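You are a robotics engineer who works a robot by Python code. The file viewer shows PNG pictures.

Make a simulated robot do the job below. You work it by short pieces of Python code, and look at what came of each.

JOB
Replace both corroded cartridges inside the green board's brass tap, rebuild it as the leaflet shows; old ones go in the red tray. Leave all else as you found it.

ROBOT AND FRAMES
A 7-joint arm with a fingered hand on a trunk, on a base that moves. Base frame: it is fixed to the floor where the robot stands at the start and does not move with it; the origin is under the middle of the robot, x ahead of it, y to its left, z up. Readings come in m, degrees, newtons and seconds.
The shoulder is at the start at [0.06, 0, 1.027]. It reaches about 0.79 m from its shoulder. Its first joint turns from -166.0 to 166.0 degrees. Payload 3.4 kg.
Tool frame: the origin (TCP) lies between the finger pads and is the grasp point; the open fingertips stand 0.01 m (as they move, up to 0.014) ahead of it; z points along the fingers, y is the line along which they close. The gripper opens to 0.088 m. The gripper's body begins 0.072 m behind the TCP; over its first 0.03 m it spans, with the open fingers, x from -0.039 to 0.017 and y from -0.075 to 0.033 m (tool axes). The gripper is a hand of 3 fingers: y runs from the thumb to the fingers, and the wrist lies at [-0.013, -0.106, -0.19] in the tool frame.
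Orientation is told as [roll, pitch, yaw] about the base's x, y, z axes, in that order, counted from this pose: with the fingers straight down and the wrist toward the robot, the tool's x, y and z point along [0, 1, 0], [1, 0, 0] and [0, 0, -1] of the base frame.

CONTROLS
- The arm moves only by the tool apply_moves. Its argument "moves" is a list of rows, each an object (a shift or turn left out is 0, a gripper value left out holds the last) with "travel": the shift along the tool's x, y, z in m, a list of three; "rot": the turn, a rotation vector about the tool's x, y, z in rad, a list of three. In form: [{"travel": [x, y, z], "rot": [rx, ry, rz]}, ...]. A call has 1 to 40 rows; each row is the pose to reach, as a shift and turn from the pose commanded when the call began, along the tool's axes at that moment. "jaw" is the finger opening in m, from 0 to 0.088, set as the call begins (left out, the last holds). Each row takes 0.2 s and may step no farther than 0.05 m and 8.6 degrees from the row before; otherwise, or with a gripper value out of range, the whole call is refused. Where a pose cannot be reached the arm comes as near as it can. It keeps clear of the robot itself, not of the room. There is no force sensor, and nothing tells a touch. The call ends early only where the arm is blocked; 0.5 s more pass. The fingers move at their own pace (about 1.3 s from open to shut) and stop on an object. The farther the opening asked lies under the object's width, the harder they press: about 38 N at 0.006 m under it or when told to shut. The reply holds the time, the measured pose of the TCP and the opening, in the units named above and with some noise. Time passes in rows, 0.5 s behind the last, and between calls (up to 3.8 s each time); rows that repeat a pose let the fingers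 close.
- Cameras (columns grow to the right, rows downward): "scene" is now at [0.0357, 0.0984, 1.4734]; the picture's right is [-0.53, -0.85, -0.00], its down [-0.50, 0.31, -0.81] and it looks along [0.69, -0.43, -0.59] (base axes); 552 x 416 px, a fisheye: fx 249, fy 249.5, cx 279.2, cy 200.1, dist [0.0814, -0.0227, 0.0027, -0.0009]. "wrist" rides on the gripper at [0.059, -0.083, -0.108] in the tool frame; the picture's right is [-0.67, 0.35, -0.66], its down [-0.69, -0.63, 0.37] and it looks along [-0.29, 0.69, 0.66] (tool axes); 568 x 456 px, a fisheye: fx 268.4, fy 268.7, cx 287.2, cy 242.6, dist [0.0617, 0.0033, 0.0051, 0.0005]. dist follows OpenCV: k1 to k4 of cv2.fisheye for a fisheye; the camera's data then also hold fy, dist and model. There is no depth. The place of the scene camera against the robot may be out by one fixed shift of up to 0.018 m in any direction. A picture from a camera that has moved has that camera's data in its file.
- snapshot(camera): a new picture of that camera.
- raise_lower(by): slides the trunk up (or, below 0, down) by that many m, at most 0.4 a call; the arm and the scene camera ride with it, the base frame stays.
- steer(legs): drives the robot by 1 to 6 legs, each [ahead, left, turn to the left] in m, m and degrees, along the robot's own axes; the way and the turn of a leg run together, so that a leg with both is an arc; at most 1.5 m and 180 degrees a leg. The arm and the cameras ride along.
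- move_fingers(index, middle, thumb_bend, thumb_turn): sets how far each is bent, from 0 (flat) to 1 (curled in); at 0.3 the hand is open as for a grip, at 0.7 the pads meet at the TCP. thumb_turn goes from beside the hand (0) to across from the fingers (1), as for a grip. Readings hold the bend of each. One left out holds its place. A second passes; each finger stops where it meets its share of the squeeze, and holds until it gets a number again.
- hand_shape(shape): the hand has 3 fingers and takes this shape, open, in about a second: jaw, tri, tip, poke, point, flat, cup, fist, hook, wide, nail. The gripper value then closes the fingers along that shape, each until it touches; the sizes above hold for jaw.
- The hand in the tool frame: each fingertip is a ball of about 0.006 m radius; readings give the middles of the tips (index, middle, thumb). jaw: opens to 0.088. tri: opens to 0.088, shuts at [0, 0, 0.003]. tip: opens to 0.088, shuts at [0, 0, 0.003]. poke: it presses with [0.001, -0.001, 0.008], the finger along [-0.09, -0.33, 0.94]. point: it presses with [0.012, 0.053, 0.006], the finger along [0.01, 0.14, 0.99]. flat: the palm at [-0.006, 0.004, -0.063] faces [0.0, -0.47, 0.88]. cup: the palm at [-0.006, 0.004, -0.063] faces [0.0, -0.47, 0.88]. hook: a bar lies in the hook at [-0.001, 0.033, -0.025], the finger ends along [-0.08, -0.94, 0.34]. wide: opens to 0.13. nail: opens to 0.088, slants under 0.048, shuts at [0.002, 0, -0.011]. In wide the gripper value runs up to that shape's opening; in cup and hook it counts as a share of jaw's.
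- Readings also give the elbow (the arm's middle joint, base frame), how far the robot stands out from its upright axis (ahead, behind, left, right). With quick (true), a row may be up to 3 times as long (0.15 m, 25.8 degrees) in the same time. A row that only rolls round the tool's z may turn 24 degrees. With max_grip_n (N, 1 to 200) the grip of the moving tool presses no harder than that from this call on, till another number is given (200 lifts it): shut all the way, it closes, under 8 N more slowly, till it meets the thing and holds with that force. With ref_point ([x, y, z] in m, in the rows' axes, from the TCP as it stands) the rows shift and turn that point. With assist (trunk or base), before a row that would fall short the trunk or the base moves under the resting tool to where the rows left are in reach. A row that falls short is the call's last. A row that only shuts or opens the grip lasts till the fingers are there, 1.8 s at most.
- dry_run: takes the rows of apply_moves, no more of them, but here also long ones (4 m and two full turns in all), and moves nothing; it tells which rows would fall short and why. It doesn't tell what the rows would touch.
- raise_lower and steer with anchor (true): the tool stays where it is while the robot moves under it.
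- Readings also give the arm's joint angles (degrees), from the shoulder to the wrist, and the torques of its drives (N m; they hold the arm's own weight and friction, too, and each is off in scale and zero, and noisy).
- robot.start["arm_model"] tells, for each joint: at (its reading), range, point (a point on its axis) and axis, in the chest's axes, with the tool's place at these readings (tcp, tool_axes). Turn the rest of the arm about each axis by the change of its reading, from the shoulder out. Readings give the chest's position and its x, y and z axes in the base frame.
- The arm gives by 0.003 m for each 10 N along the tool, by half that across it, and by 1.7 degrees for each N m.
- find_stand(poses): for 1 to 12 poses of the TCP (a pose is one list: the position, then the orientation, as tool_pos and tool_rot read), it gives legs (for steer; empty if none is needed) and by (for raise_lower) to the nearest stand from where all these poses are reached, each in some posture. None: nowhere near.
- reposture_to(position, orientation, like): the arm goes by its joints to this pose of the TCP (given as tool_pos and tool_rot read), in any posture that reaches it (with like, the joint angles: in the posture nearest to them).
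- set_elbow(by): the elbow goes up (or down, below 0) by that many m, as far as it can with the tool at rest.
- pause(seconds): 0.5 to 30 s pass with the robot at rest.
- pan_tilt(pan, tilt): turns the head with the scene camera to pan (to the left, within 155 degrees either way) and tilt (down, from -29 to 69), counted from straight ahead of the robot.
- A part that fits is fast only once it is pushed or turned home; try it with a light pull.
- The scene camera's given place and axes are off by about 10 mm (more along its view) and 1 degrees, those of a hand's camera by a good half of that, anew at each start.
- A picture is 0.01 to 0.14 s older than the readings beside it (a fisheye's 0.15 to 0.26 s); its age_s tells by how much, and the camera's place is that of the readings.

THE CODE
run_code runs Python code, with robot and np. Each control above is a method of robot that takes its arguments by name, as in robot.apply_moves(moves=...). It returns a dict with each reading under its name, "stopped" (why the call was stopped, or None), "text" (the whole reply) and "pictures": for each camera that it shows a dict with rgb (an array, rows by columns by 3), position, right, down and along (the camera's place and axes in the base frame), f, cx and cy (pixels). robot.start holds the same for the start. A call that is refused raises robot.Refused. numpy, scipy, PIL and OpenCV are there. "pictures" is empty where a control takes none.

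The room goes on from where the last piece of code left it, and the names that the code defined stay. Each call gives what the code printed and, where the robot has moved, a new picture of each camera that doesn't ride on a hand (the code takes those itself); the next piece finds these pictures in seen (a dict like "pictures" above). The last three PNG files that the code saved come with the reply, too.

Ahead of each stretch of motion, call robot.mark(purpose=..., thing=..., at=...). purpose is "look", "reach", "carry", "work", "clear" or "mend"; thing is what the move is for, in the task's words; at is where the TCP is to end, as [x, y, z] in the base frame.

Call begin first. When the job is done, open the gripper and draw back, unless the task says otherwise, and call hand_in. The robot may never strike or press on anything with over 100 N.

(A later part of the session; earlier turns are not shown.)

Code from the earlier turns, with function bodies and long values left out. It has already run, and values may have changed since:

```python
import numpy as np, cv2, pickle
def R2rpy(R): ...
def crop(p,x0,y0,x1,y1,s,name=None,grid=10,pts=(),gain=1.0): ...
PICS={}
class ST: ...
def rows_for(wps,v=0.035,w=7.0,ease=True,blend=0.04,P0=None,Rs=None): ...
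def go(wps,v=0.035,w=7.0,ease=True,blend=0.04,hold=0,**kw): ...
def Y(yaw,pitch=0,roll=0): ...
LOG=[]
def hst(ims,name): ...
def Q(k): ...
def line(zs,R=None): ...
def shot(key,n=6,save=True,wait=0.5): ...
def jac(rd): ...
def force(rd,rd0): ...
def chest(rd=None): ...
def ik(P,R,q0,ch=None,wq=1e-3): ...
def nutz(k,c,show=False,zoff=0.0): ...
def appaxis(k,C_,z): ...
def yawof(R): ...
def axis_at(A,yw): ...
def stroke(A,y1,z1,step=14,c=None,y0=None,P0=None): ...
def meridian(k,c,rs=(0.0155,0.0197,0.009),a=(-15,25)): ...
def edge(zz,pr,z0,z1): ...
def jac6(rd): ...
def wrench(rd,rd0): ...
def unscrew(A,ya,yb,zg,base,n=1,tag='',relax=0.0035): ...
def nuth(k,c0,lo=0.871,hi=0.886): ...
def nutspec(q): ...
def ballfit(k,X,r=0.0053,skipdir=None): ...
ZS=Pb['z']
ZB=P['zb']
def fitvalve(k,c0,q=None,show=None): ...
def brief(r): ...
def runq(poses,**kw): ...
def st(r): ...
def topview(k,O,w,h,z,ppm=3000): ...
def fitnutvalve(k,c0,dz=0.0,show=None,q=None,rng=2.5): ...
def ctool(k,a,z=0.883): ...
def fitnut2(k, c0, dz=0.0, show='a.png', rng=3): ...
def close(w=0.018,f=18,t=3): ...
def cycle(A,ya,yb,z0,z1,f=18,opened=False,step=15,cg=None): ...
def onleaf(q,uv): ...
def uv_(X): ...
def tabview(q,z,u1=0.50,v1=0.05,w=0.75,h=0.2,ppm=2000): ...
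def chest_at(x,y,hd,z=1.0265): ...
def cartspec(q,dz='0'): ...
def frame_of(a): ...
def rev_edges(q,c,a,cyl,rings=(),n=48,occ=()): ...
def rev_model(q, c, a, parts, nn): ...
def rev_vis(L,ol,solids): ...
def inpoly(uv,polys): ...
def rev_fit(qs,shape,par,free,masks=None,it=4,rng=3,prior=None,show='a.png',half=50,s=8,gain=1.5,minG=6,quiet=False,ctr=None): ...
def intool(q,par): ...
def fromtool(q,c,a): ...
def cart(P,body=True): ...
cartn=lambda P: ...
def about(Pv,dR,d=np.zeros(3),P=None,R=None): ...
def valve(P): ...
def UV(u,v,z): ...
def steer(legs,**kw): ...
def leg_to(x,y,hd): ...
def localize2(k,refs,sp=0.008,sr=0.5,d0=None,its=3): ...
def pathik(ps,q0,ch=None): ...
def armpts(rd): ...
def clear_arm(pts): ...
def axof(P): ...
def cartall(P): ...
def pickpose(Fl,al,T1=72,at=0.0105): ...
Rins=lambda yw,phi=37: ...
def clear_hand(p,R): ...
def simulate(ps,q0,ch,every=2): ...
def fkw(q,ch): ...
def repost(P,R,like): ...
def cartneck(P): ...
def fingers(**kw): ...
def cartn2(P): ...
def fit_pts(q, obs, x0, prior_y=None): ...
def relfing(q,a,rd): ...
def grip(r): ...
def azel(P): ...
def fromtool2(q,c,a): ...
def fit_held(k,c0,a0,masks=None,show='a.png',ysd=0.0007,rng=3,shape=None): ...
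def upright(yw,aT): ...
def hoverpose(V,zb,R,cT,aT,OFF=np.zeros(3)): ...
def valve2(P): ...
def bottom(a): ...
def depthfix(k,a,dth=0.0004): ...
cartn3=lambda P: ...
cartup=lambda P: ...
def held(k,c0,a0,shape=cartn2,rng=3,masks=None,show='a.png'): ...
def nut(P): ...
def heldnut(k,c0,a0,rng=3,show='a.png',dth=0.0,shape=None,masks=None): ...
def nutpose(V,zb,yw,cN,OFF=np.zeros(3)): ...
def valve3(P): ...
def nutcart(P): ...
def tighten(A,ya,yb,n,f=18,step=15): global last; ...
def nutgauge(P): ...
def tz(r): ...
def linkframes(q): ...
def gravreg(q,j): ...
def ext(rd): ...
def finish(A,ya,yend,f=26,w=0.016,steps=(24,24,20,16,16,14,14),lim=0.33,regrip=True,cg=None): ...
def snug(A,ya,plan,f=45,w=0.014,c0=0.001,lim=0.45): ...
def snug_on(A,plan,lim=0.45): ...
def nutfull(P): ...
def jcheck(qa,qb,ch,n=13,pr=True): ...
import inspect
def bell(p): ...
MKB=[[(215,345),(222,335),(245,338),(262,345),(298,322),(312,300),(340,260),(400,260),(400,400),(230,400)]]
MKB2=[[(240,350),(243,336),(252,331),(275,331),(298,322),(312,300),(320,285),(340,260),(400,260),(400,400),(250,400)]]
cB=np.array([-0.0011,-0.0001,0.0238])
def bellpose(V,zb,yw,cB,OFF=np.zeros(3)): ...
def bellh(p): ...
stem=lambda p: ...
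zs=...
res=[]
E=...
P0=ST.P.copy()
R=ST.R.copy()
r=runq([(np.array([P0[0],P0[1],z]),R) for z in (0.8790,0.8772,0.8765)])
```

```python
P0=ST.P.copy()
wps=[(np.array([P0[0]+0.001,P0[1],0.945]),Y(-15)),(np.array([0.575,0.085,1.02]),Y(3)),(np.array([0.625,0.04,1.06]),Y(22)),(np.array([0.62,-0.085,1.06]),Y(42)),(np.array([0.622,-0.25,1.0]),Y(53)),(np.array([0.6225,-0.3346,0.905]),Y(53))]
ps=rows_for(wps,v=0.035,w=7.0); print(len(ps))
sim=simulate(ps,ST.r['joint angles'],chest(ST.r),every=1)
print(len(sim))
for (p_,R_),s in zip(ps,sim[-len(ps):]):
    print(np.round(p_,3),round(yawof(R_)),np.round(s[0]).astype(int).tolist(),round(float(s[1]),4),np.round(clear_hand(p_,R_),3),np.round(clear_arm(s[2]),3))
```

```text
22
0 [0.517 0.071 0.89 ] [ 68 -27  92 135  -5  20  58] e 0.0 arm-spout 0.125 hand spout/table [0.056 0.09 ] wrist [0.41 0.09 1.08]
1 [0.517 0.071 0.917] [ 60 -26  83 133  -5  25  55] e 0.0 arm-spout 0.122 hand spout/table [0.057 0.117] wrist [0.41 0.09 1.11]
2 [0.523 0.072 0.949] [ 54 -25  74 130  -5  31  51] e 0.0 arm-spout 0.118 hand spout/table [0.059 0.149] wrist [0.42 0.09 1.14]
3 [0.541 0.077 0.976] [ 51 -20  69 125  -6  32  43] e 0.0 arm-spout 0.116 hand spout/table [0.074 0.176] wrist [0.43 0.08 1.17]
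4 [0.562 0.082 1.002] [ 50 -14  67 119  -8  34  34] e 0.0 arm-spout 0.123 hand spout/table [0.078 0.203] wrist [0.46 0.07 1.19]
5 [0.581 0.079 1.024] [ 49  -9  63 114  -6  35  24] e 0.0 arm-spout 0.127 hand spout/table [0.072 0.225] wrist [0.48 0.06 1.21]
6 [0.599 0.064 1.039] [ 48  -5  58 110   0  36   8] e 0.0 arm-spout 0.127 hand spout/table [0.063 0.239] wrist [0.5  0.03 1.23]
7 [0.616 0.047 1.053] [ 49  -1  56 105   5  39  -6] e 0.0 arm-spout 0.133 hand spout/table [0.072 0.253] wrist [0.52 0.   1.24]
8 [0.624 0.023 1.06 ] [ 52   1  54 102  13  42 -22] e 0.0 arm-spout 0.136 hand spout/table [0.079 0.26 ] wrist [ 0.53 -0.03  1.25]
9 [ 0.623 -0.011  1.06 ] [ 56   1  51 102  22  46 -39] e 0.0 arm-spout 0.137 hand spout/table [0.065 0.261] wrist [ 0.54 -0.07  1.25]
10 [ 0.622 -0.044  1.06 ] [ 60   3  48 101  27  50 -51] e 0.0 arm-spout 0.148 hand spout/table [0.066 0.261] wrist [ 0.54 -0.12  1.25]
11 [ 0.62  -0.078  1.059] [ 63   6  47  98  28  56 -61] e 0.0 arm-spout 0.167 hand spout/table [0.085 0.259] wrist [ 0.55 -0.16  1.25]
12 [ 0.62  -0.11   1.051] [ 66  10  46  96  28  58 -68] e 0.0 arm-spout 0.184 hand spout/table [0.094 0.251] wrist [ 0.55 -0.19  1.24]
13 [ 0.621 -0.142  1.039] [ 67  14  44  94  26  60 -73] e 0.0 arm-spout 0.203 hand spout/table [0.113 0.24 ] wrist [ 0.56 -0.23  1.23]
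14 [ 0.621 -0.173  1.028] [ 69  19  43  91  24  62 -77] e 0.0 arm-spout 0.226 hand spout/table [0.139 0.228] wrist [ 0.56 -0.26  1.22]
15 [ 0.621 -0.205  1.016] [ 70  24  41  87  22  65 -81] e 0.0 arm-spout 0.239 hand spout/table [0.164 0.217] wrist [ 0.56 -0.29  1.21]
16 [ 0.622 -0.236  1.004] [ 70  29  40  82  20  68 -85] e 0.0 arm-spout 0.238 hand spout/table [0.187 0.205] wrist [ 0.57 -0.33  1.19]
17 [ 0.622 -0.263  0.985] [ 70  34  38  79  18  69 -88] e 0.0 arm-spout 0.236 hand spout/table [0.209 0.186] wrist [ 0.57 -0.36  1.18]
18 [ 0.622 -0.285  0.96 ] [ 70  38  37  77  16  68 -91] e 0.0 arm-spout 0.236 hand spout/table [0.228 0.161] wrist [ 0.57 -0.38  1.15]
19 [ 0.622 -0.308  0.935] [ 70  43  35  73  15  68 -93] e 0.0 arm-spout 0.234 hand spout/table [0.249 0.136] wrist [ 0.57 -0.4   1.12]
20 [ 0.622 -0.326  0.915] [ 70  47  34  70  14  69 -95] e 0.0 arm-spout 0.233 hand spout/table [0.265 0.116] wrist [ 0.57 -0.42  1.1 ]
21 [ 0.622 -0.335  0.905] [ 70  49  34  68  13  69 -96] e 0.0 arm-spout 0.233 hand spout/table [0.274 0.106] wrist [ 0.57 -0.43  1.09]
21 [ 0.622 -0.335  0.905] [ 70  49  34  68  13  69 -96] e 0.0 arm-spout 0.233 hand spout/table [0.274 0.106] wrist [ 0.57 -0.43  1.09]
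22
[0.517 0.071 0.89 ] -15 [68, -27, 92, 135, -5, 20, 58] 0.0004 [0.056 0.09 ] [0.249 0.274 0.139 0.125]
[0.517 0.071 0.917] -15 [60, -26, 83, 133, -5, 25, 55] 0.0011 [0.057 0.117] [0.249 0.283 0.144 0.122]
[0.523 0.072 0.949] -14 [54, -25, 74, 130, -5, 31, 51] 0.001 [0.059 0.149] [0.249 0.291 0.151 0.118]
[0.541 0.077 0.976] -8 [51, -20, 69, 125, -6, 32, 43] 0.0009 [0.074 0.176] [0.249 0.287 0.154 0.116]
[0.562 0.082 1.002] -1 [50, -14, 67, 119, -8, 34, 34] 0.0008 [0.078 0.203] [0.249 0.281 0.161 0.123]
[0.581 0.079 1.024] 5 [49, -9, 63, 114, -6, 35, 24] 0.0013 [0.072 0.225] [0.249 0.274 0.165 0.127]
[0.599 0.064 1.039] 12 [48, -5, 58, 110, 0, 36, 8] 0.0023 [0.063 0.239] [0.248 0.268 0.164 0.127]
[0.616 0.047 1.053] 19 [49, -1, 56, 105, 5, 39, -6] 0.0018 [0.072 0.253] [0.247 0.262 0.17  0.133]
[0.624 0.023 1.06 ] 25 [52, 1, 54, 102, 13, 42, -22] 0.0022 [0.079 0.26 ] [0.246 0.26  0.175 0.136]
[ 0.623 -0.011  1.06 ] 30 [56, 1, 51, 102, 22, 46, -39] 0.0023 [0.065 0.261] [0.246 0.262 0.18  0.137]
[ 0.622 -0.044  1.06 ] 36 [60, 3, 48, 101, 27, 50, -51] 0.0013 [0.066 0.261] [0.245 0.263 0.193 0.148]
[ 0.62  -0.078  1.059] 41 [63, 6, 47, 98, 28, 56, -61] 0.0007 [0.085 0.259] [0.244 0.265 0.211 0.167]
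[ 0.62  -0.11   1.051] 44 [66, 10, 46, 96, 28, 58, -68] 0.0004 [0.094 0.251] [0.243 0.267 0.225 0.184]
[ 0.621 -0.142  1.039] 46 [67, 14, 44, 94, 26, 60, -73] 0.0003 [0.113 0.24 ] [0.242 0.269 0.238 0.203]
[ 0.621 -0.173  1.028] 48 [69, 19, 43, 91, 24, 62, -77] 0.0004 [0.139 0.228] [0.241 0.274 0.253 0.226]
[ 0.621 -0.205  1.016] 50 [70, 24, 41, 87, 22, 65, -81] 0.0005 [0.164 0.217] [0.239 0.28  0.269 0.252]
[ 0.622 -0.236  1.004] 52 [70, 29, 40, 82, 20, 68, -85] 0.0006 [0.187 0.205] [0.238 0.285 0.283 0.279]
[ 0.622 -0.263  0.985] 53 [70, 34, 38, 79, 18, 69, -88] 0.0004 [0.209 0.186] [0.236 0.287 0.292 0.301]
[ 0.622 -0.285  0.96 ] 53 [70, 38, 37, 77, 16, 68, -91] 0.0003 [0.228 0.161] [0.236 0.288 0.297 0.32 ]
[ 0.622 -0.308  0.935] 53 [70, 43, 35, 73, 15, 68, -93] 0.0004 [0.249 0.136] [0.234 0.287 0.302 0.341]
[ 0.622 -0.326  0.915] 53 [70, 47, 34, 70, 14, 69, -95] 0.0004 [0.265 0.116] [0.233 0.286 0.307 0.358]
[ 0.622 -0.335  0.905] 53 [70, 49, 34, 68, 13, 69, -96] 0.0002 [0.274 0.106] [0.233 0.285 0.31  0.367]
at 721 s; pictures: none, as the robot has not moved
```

```python
robot.mark(purpose='clear',thing='left bell cover',at=[0.518,0.071,0.94])
R=ST.R.copy()
pre=[(np.array([P0[0],P0[1],z]),R) for z in (0.8780,0.8790,0.882,0.892,0.910,0.932)]
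r=runq(pre,jaw=0.072); print(st(r))
p=shot('w140',wait=0.5,save=False); localize2('w140',['w42','w38']); q=Q('w140')
b=rev_fit([q],bell,dict(x=0.5179,y=0.0692,z=ZS,rh=0.0095,H=0.046,rr=0.0279,rw=0.0242),['x','y'],masks=[MKB],show=None,it=6)
hst([crop(PICS[k],175,265,285,375,7,grid=10) for k in ['w140','w42']],'a.png')
```

```text
t 722.6 err [-1.3  0.3 -0.6] yaw -14.9 grip 0.0722 q [55, -24, 77, 133, -8, 28, 56]
w140 read-cmd [-1.  -0.3 -0.9] [ 0.08 -0.14  0.18] tips [[0.0051, 0.0425, 0.0031], [-0.0088, 0.0418, 0.0033], [-0.0001, -0.0418, 0.0029]] grip 0.0717
w140 n [60, 60] d [ 1.2 -0.1  0.6] [ 0.   -0.01 -0.05] off [ 0.3 -0.4 -0.3] rms 0.07
{'x': '0.5176+-0.06', 'y': '0.0695+-0.05'} n 101 cost 1.18
at 723 s; pictures: scene, a.png
```

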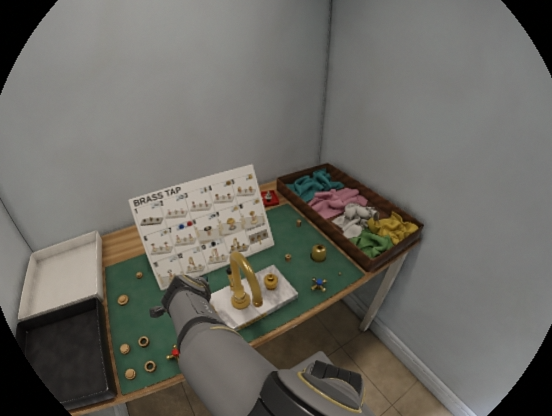

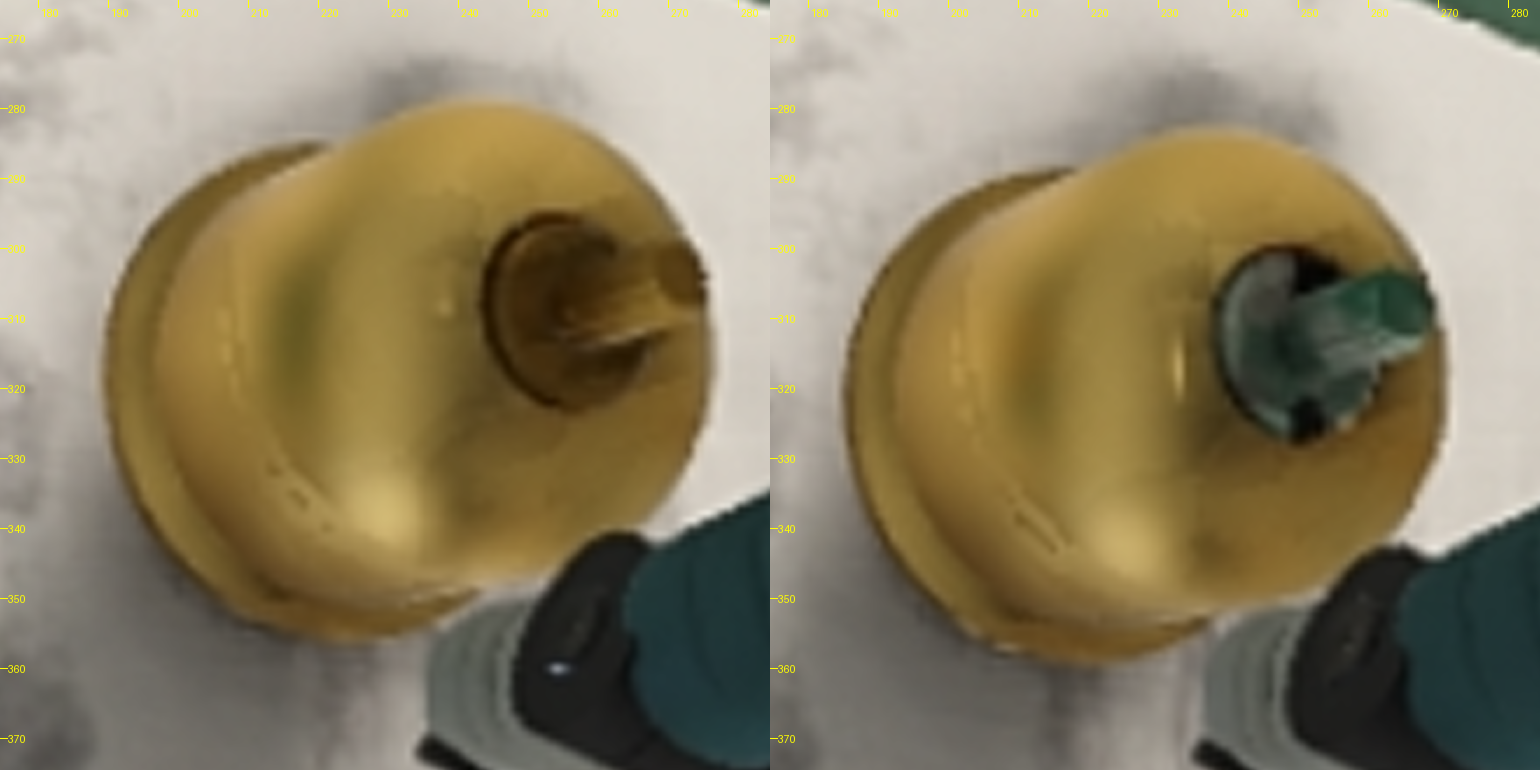

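```python
robot.mark(purpose='reach',thing='right bell cover',at=[0.6225,-0.3346,0.852])
wps=[(np.array([0.522,0.072,0.952]),Y(-14)),(np.array([0.575,0.085,1.02]),Y(3)),(np.array([0.625,0.04,1.06]),Y(22)),(np.array([0.62,-0.085,1.06]),Y(42)),(np.array([0.622,-0.27,0.99]),Y(53)),(np.array([0.6225,-0.3346,0.905]),Y(53))]
r=go(wps,v=0.032,w=7.0); print(st(r))
p=shot('w141')
try: localize2('w141',['w9','w2'])
except Exception as e: print('loc',e)
q=Q('w141')
b=rev_fit([q],bell,dict(x=0.6228,y=-0.335,z=ZB,rh=0.0095,H=0.0452,rr=0.0278,rw=0.024),['x','y'],masks=[MKB],show='a.png',half=65,s=7,it=8,rng=4)
```

```text
t 728.4 stop None pos [0.6227, -0.335, 0.9056] rot [0.2, 0.1, 53.1] err mm [ 0.2 -0.4  0.6] deg [0.  0.2 0.1] grip 0.0717
   q [65.3, 47.6, 25.2, 67.8, 19.9, 70.2, -99.2] tq [-0.04, -11.78, 2.26, -4.41, 0.45, 0.04, 0.01] trunk 1.0263
t 728.4 err [ 0.2 -0.4  0.6] yaw 53.1 grip 0.0717 q [65, 48, 25, 68, 20, 70, -99]
w141 read-cmd [ 0.8 -0.5  1.3] [0.11 0.17 0.05] tips [[0.0051, 0.0425, 0.0031], [-0.0088, 0.0418, 0.0033], [-0.0001, -0.0418, 0.0029]] grip 0.0717
w141 n [60, 60] d [ 0.1 -0.5  0.4] [-0.03 -0.06 -0.1 ] off [ 0.9 -1.1  1.7] rms 0.06
{'x': '0.6256+-0.05', 'y': '-0.3359+-0.05'} n 100 cost 0.61
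at 729 s; pictures: scene, w.png, a.png
```

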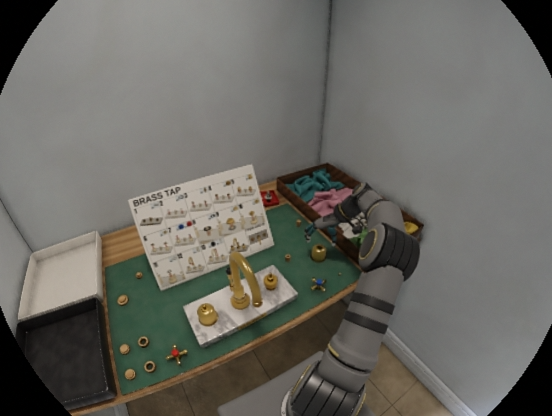

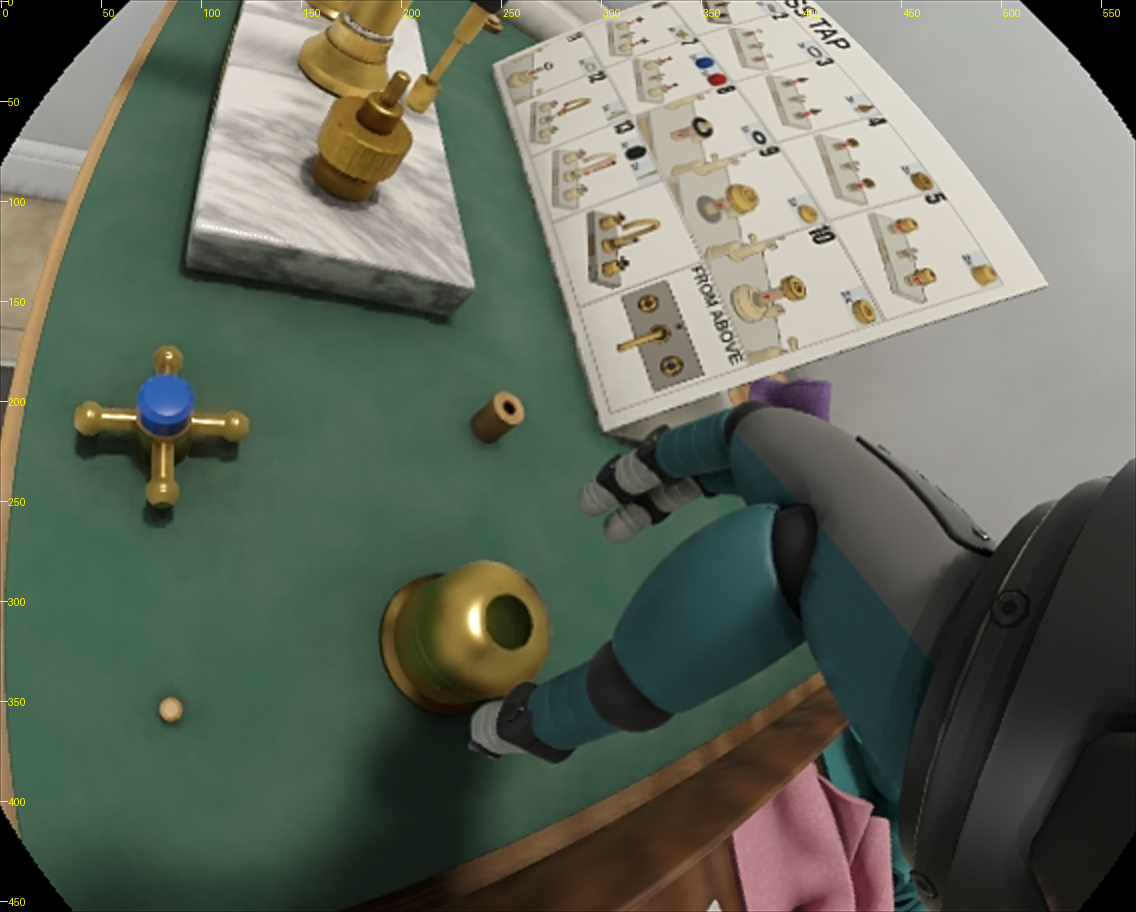

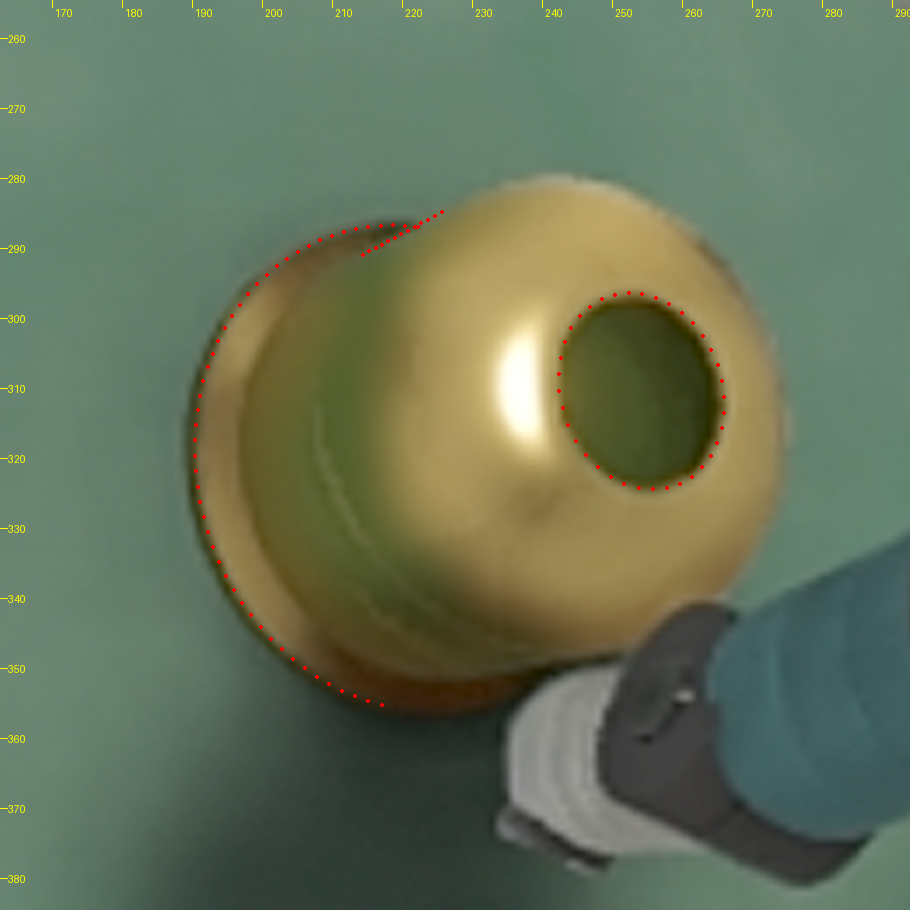

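```python
R=Y(53); C=np.array([0.6254,-0.3360,0.8528])
G=C-R@np.array([-0.0014,-0.0008,0])-np.array([0.0007,-0.0008,0.0012]); print(G)
r=go([(G+np.array([0,0,0.03]),R),(G,R)],v=0.014); print(st(r),ext(r))
r=close(w=0.028,f=15); print(grip(r),ext(r))
robot.mark(purpose='carry',thing='right bell cover',at=[0.5545,-0.130,0.880])
r=runq(line([0.002,0.006,0.012])); print(grip(r),ext(r))
t=r['fingertips']
if r['grip_width']>0.038 and abs(t[0][1]-t[1][1])<0.003:
    VR=np.array([0.5555,-0.1306])
    Pt,Rt=bellpose(VR,0.926,53,np.array([-0.0013,-0.0007,0.0236]),np.array([0.0012,-0.0003,0.0]))
    wps=[(np.array([0.620,-0.320,0.925]),Y(53)),(np.array([0.570,-0.175,0.960]),Y(53)),(Pt,Rt)]
    r=go(wps,v=0.03); print(st(r),grip(r))
p=shot('w142'); localize2('w142',['w6','w2']); q=Q('w142')
b=rev_fit([q],bell,dict(**fromtool(q,cB,np.array([0.0,0.0,-1])),rh=0.0095,H=0.0456,rr=0.0278,rw=0.024),['x','y','z','tx','ty'],masks=[MKB2],show='a.png',half=70,s=6,it=6)
print(intool(q,b))
```

```text
[ 0.62406336 -0.33371855  0.8516    ]
t 730.6 stop None pos [0.6233, -0.3334, 0.8523] rot [0.2, 0.1, 53.1] err mm [-0.8  0.3  0.7] deg [0.  0.2 0.1] grip 0.0717
   q [65.1, 52.5, 24.7, 70.2, 19.6, 64.0, -102.8] tq [-0.17, -11.56, 2.41, -4.19, 0.41, 0.06, -0.02] trunk 1.0264
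t 730.6 err [-0.8  0.3  0.7] yaw 53.1 grip 0.0717 q [65, 52, 25, 70, 20, 64, -103] [-0.41 -0.15  0.69  0.01  0.   -0.02]
t 732.0 grip 0.0405 [0.54, 0.53, 0.5, 1.0] [[5.3, 24.8, 3.2], [-8.7, 25.0, 2.7], [0.2, -30.3, 3.4]] [-0.3   0.45 -0.58 -0.02  0.01 -0.03]
t 733.2 grip 0.0397 [0.54, 0.53, 0.5, 1.0] [[5.3, 24.8, 3.2], [-9.9, 24.8, 2.9], [0.2, -30.3, 3.4]] [ 0.09 -0.42 -1.31  0.01 -0.03  0.02]
t 735.9 stop None pos [0.5529, -0.1284, 0.9486] rot [0.1, 0.1, 53.1] err mm [-0.8  0.6 -1. ] deg [-0.   0.1  0.1] grip 0.0398
   q [67.0, 6.9, 36.9, 118.1, 40.5, 53.5, -99.1] tq [-0.15, -5.19, 0.76, -5.28, 0.54, 0.23, 0.02] trunk 1.0263
t 735.9 err [-0.8  0.6 -1. ] yaw 53.1 grip 0.0398 q [67, 7, 37, 118, 40, 54, -99] t 735.9 grip 0.0398 [0.54, 0.53, 0.51, 1.0] [[5.3, 24.8, 3.2], [-9.9, 24.8, 2.9], [-0.3, -28.5, 2.8]]
w142 read-cmd [ 0.   0.1 -0.4] [0.07 0.16 0.03] tips [[0.0053, 0.0248, 0.0032], [-0.0086, 0.0254, 0.0042], [-0.0013, -0.0306, 0.0025]] grip 0.039
w142 n [47, 44] d [ 1.8 -1.  -0.3] [ 0.01 -0.04 -0.01] off [ 1.8 -0.9 -0.7] rms 0.11
{'x': '0.5553+-0.22', 'y': '-0.1344+-0.18', 'z': '0.9277+-0.65', 'tx': '-0.0134+-8.58', 'ty': '0.0069+-3.42'} n 74 cost 1.19
(array([-0.00261859, -0.00376451,  0.02112239]), array([ 0.01740954, -0.00292716, -0.99984416]))
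at 736 s; pictures: scene, w.png, a.png
```

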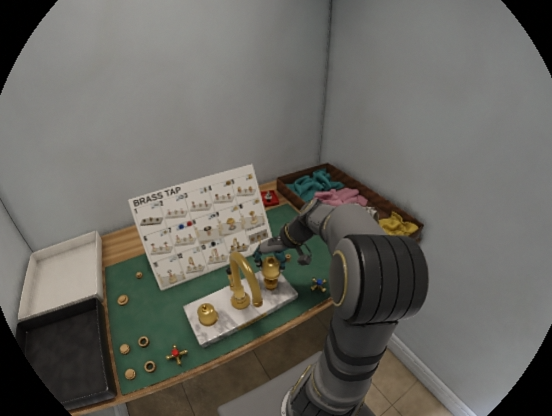

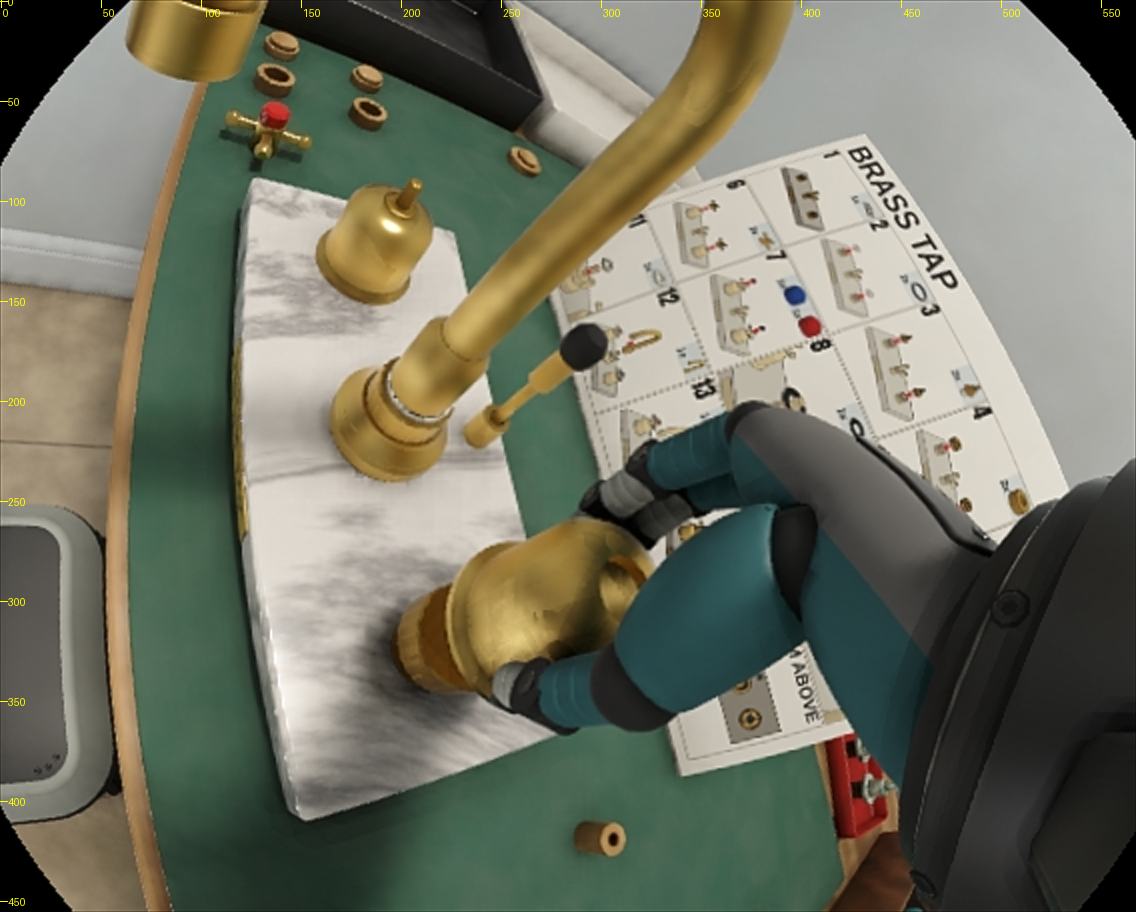

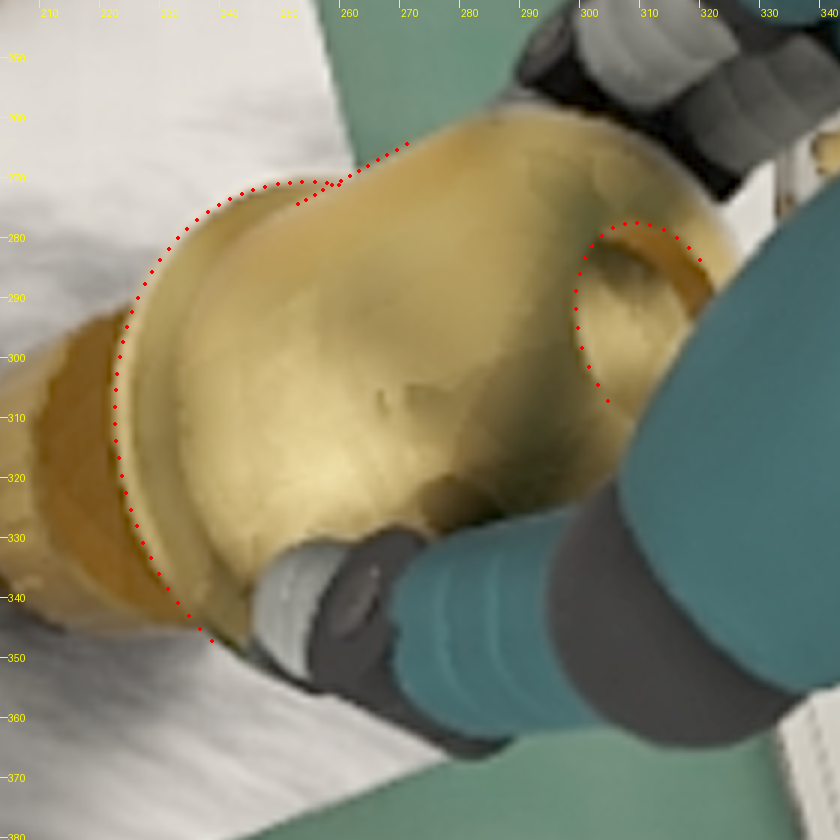

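```python
q=Q('w142'); print(q['tP'])
par=dict(**fromtool(q,np.array([-0.004,-0.0007,0.0234]),np.array([0.0,0.0,-1])),rh=0.0095,H=0.0456,rr=0.0282,rw=0.024)
b=rev_fit([q],bell,par,['x','y','tx','ty','rr'],masks=[MKB2],show='a.png',half=70,s=6,it=6)
print(intool(q,b))
nutlow=lambda p:([('c',0.0196,0.0177,-70,70),('c',0.0195,0.0358,-75,75),('s',0.0198,0.019,0.035)],[])
mk=[[(219,250),(221,290),(220,310),(225,330),(234,344),(300,400),(400,400),(400,250)]]
a=rev_fit([q],nutlow,dict(x=0.5555,y=-0.1306,z=ZS),['x','y'],masks=[mk],show='b.png',half=50,s=8,it=5)
q3=Q('w133'); a3=rev_fit([q3],nutlow,dict(x=0.5179,y=0.0692,z=ZS),['x','y'],masks=[mk],show=None,half=50,s=8,it=5)
par=dict(**fromtool(q3,np.array([-0.0013,-0.0003,0.0238]),np.array([0.0,0.0,-1])),rh=0.0095,H=0.0456,rr=0.0282,rw=0.024)
b3=rev_fit([q3],bell,par,['x','y','tx','ty','rr'],masks=[MKB2],show=None,half=70,s=6,it=6); print(intool(q3,b3))
```

```text
[ 0.55550956 -0.12987472  0.94885873]
{'x': '0.5563+-0.23', 'y': '-0.1339+-0.09', 'tx': '0.0105+-5.10', 'ty': '0.0145+-3.44', 'rr': '0.0280+-0.15'} n 75 cost 1.31
(array([-0.00306971, -0.00273163,  0.02340307]), array([ 0.00291635,  0.01760246, -0.99984081]))
{'x': '0.5551+-0.07', 'y': '-0.1306+-0.07'} n 77 cost 1.5
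{'x': '0.5174+-0.09', 'y': '0.0696+-0.08'} n 78 cost 2.14
{'x': '0.5179+-0.09', 'y': '0.0689+-0.16', 'tx': '-0.0147+-2.76', 'ty': '0.0163+-3.86', 'rr': '0.0276+-0.10'} n 78 cost 0.62
(array([-1.21065921e-03, -8.36240133e-05,  2.38006316e-02]), array([ 0.01373261, -0.01614999, -0.99977527]))
at 736 s; pictures: a.png, b.png
```

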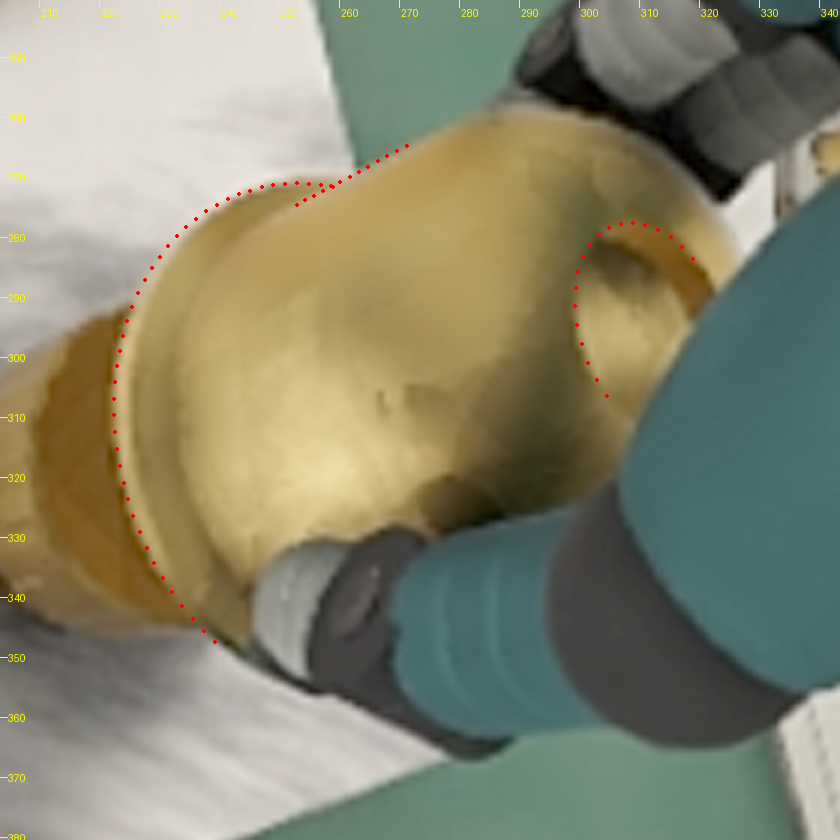

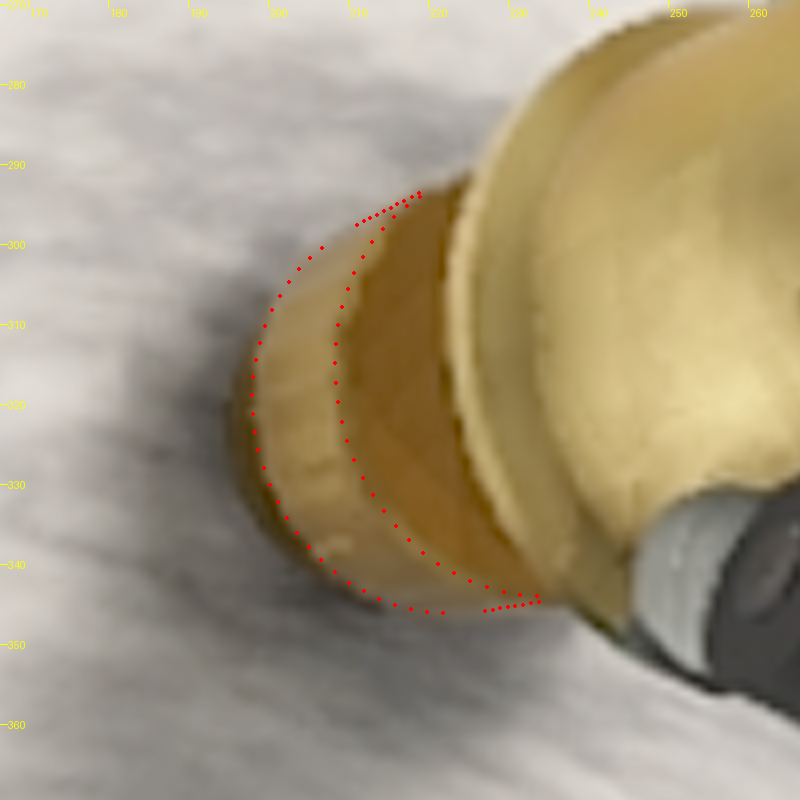

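```python
P0=ST.P.copy(); d=np.array([-0.0023,0.0023,0])
ps=[(P0+d*min(1,(i+1)/2)+np.array([0,0,-dz]),ST.R) for i,dz in enumerate([0.002,0.008,0.016,0.023,0.028,0.030])]
r=runq(ps); print(st(r),grip(r),ext(r))
p=shot('w143'); localize2('w143',['w6','w2']); q=Q('w143'); print(q['tP'])
par=dict(**fromtool(q,np.array([-0.0037,-0.0014,0.0234]),np.array([0.0,0.0,-1])),rh=0.0095,H=0.0456,rr=0.0280,rw=0.024)
b=rev_fit([q],bell,par,['x','y','tx','ty'],masks=[MKB2],show='a.png',half=70,s=6,it=6)
print(intool(q,b))
a=rev_fit([q],nutlow,dict(x=0.5555,y=-0.1306,z=ZS),['x','y'],masks=[mk],show='b.png',half=50,s=8,it=5)
```

```text
t 738.3 err [-0.2  0.3 -0.2] yaw 53.1 grip 0.0382 q [66, 10, 37, 121, 41, 48, -102] t 738.3 grip 0.0382 [0.54, 0.53, 0.5, 1.0] [[5.3, 24.8, 3.2], [-8.6, 25.4, 4.2], [1.3, -30.0, 2.7]] [-0.43  0.12 -1.02 -0.03  0.02 -0.03]
w143 read-cmd [ 0.3  0.2 -0.1] [0.05 0.21 0.04] tips [[0.0053, 0.0248, 0.0032], [-0.0086, 0.0254, 0.0042], [0.0013, -0.03, 0.0027]] grip 0.0382
w143 n [52, 44] d [ 1.1 -0.   0.5] [ 0.02 -0.11 -0.04] off [1.4 0.2 0.4] rms 0.12
[ 0.5527902  -0.12650031  0.92001922]
{'x': '0.5544+-0.08', 'y': '-0.1292+-0.07', 'tx': '0.0061+-2.48', 'ty': '-0.0329+-2.59'} n 75 cost 0.77
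(array([-0.00301282, -0.00120624,  0.02340154]), array([-0.02241541, -0.02262686, -0.99949266]))
{'x': '0.5583+-1.90', 'y': '-0.1315+-3.13'} n 2 cost 0.0
at 739 s; pictures: scene, w.png, a.png, b.png
```

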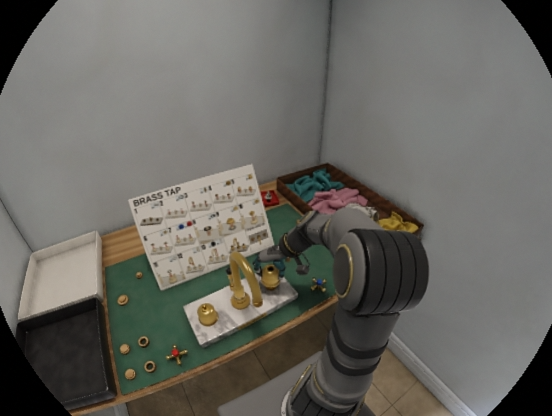

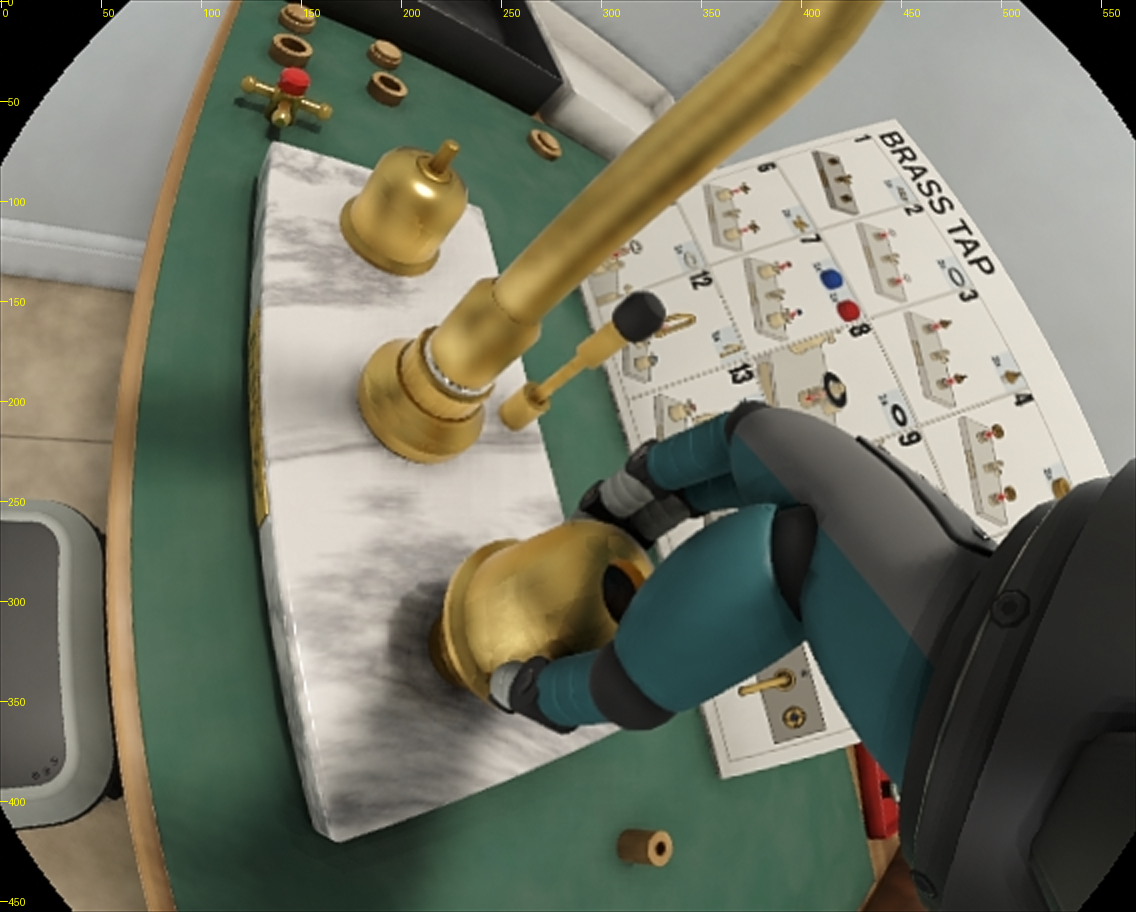

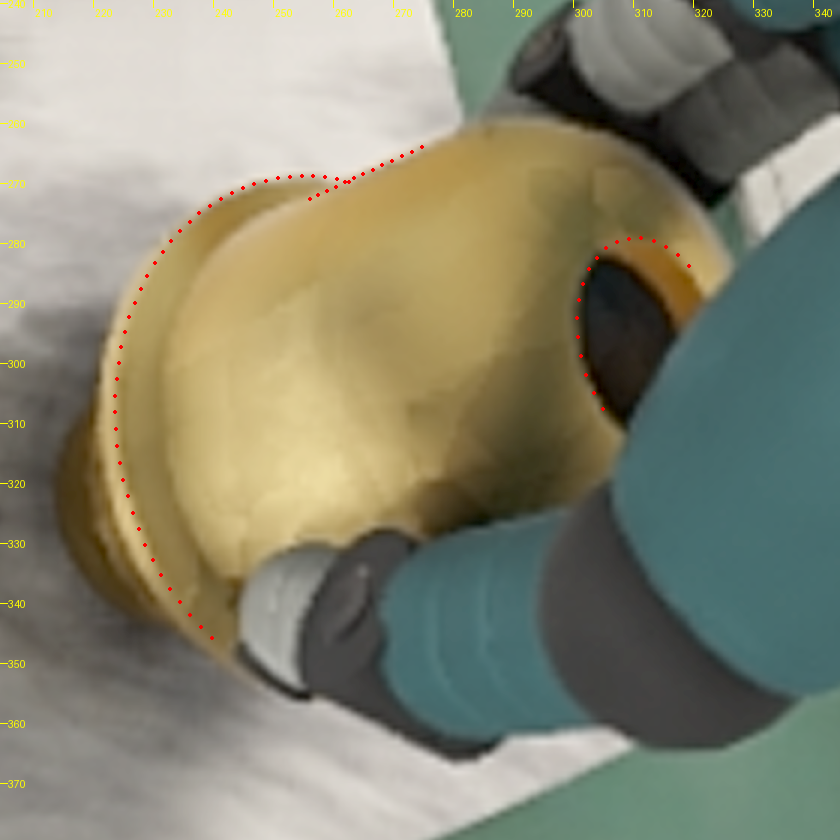

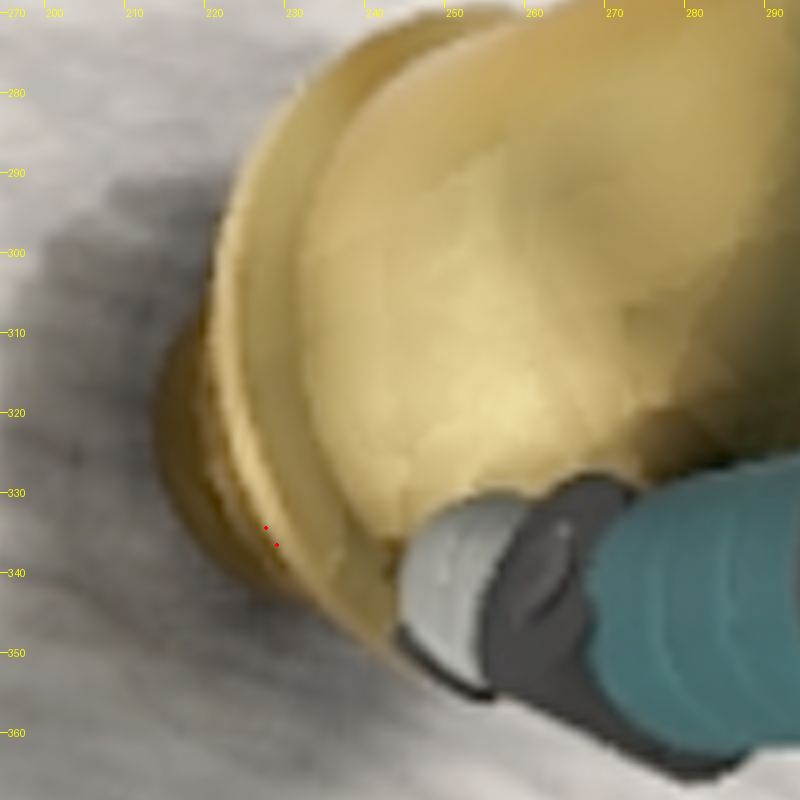

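```python
def bell2(p):
    return ([('c',0.0279,0.0,-75,75),('c',0.0279,p.get('tr',0.0024),-125,125),('c',0.0095,p.get('H',0.0462)),('s',0.024,0.010,0.031)],[(0.0237,0.004,0.033)])
for k,c0,a0 in (('w133',[-0.0010,-0.0005,0.0238],[0,0,-1]),('w142',[-0.0035,-0.0015,0.0234],[0,0,-1]),('w143',[-0.0022,-0.002,0.0234],[-0.035,-0.01,-1])):
    q=Q(k); par=dict(**fromtool(q,np.array(c0),np.array(a0)/np.linalg.norm(a0)),tr=0.0024,H=0.0462)
    b=rev_fit([q],bell2,par,['x','y','tx','ty','tr'],masks=[MKB2],show='a.png' if k=='w143' else 'b.png',half=70,s=6,it=6,rng=1.5,prior={'tr':(0.0024,0.0003)})
    print(k,[np.round(v*1e3,1) for v in intool(q,b)])
```

```text
{'x': '0.5173+-0.11', 'y': '0.0689+-0.08', 'tx': '-0.0075+-3.10', 'ty': '0.0256+-2.39', 'tr': '0.0026+-0.18'} n 111 cost 1.35
w133 [array([-1.3, -0.7, 23.8]), array([  24.6,  -11.6, -999.6])]
{'x': '0.5572+-0.07', 'y': '-0.1337+-0.07', 'tx': '-0.0186+-2.48', 'ty': '0.0068+-2.44', 'tr': '0.0031+-0.13'} n 106 cost 0.91
w142 [array([-3.7, -2. , 23.4]), array([  21.5,   -6.1, -999.8])]
{'x': '0.5531+-0.07', 'y': '-0.1299+-0.06', 'tx': '0.0186+-2.33', 'ty': '-0.0248+-2.51', 'tr': '0.0030+-0.12'} n 109 cost 0.89
w143 [array([-2.3, -2.5, 23.4]), array([ -27.5,   -8.7, -999.6])]
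at 739 s; pictures: b.png, a.png
```

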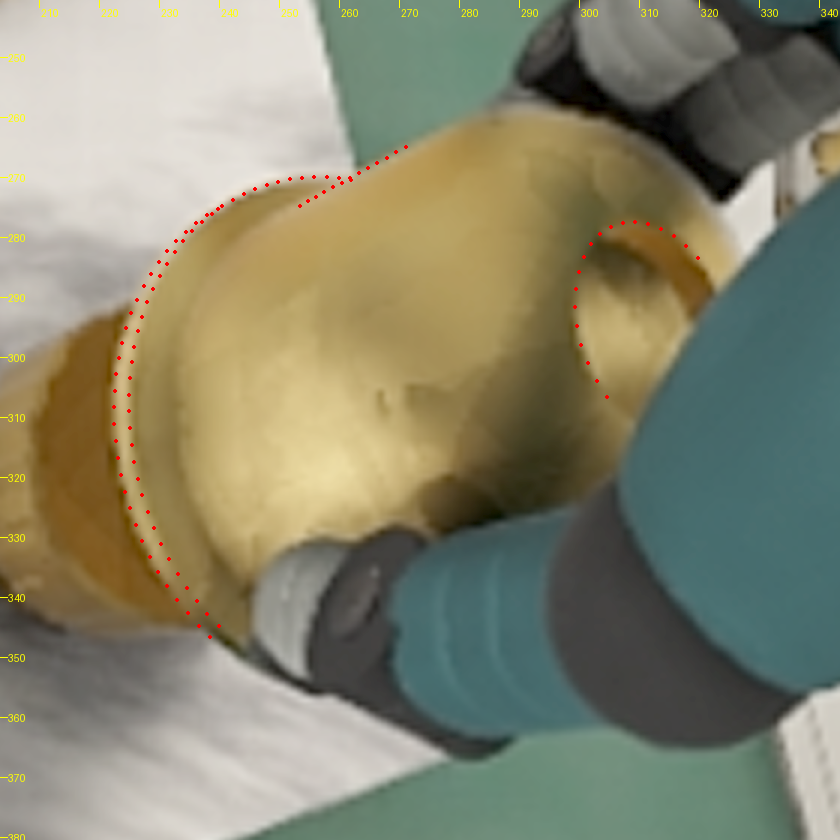

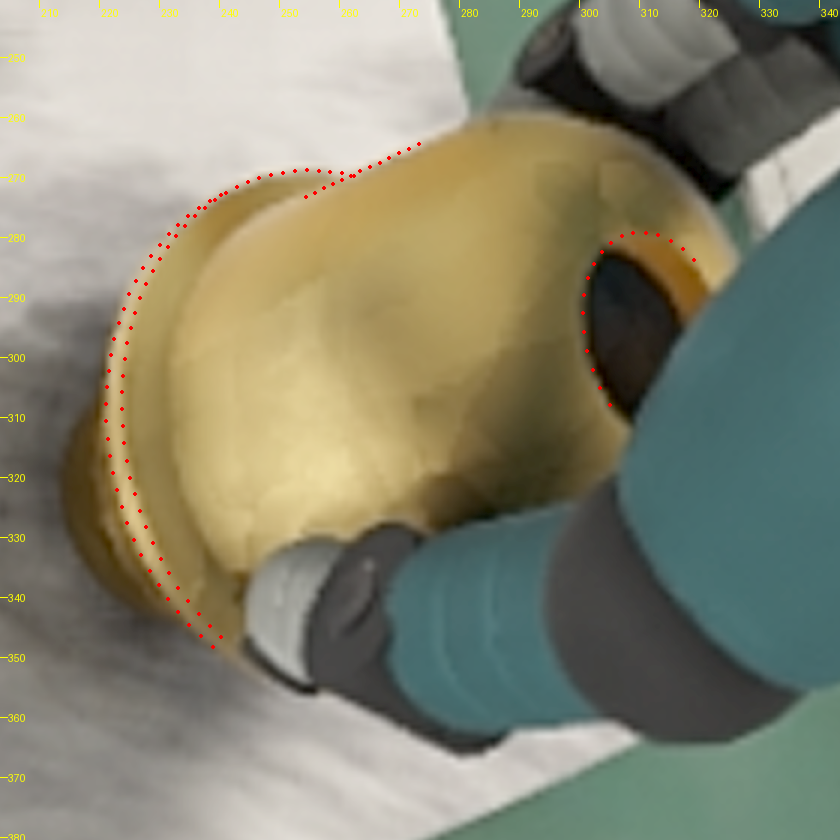

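```python
P0=ST.P.copy(); d=np.array([0.0019,-0.0005,0])
ps=[(P0+d+np.array([0,0,-dz]),ST.R) for i,dz in enumerate([0.0005,0.003,0.006,0.010,0.016,0.023,0.028,0.030])]
r=runq(ps); print(st(r),grip(r),ext(r))
p=shot('w144',wait=0,save=True); localize2('w144',['w6','w2']); q=Q('w144'); print(q['tP'])
par=dict(**fromtool(q,np.array([-0.0025,-0.0022,0.0234]),np.array([-0.02,-0.01,-1])),tr=0.003,H=0.0462)
b=rev_fit([q],bell2,par,['x','y','tx','ty'],masks=[MKB2],show='a.png',half=70,s=6,it=6,rng=2.5)
print(intool(q,b))
```

```text
t 740.7 err [0.8 0.3 1.3] yaw 53.1 grip 0.0381 q [65, 15, 36, 122, 41, 43, -105] t 740.7 grip 0.0381 [0.54, 0.53, 0.5, 1.0] [[5.3, 24.8, 3.2], [-8.6, 25.4, 4.2], [0.5, -30.1, 2.7]] [-0.68  0.15 -0.72  0.01 -0.03  0.  ]
w144 read-cmd [ 0.8 -0.4  1.2] [0.09 0.16 0.07] tips [[0.0053, 0.0248, 0.0032], [-0.0086, 0.0254, 0.0042], [0.0005, -0.0301, 0.0027]] grip 0.0381
w144 n [48, 45] d [-0.2  0.6  2.1] [ 0.03 -0.08 -0.11] off [0.6 0.2 3.3] rms 0.14
[ 0.55383623 -0.12699272  0.89291147]
{'x': '0.5546+-0.07', 'y': '-0.1306+-0.06', 'tx': '0.0167+-2.54', 'ty': '-0.0194+-2.59'} n 108 cost 1.49
(array([-0.00285249, -0.0024511 ,  0.02339899]), array([-0.02267626, -0.00465632, -0.99973202]))
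at 741 s; pictures: scene, w.png, a.png
```

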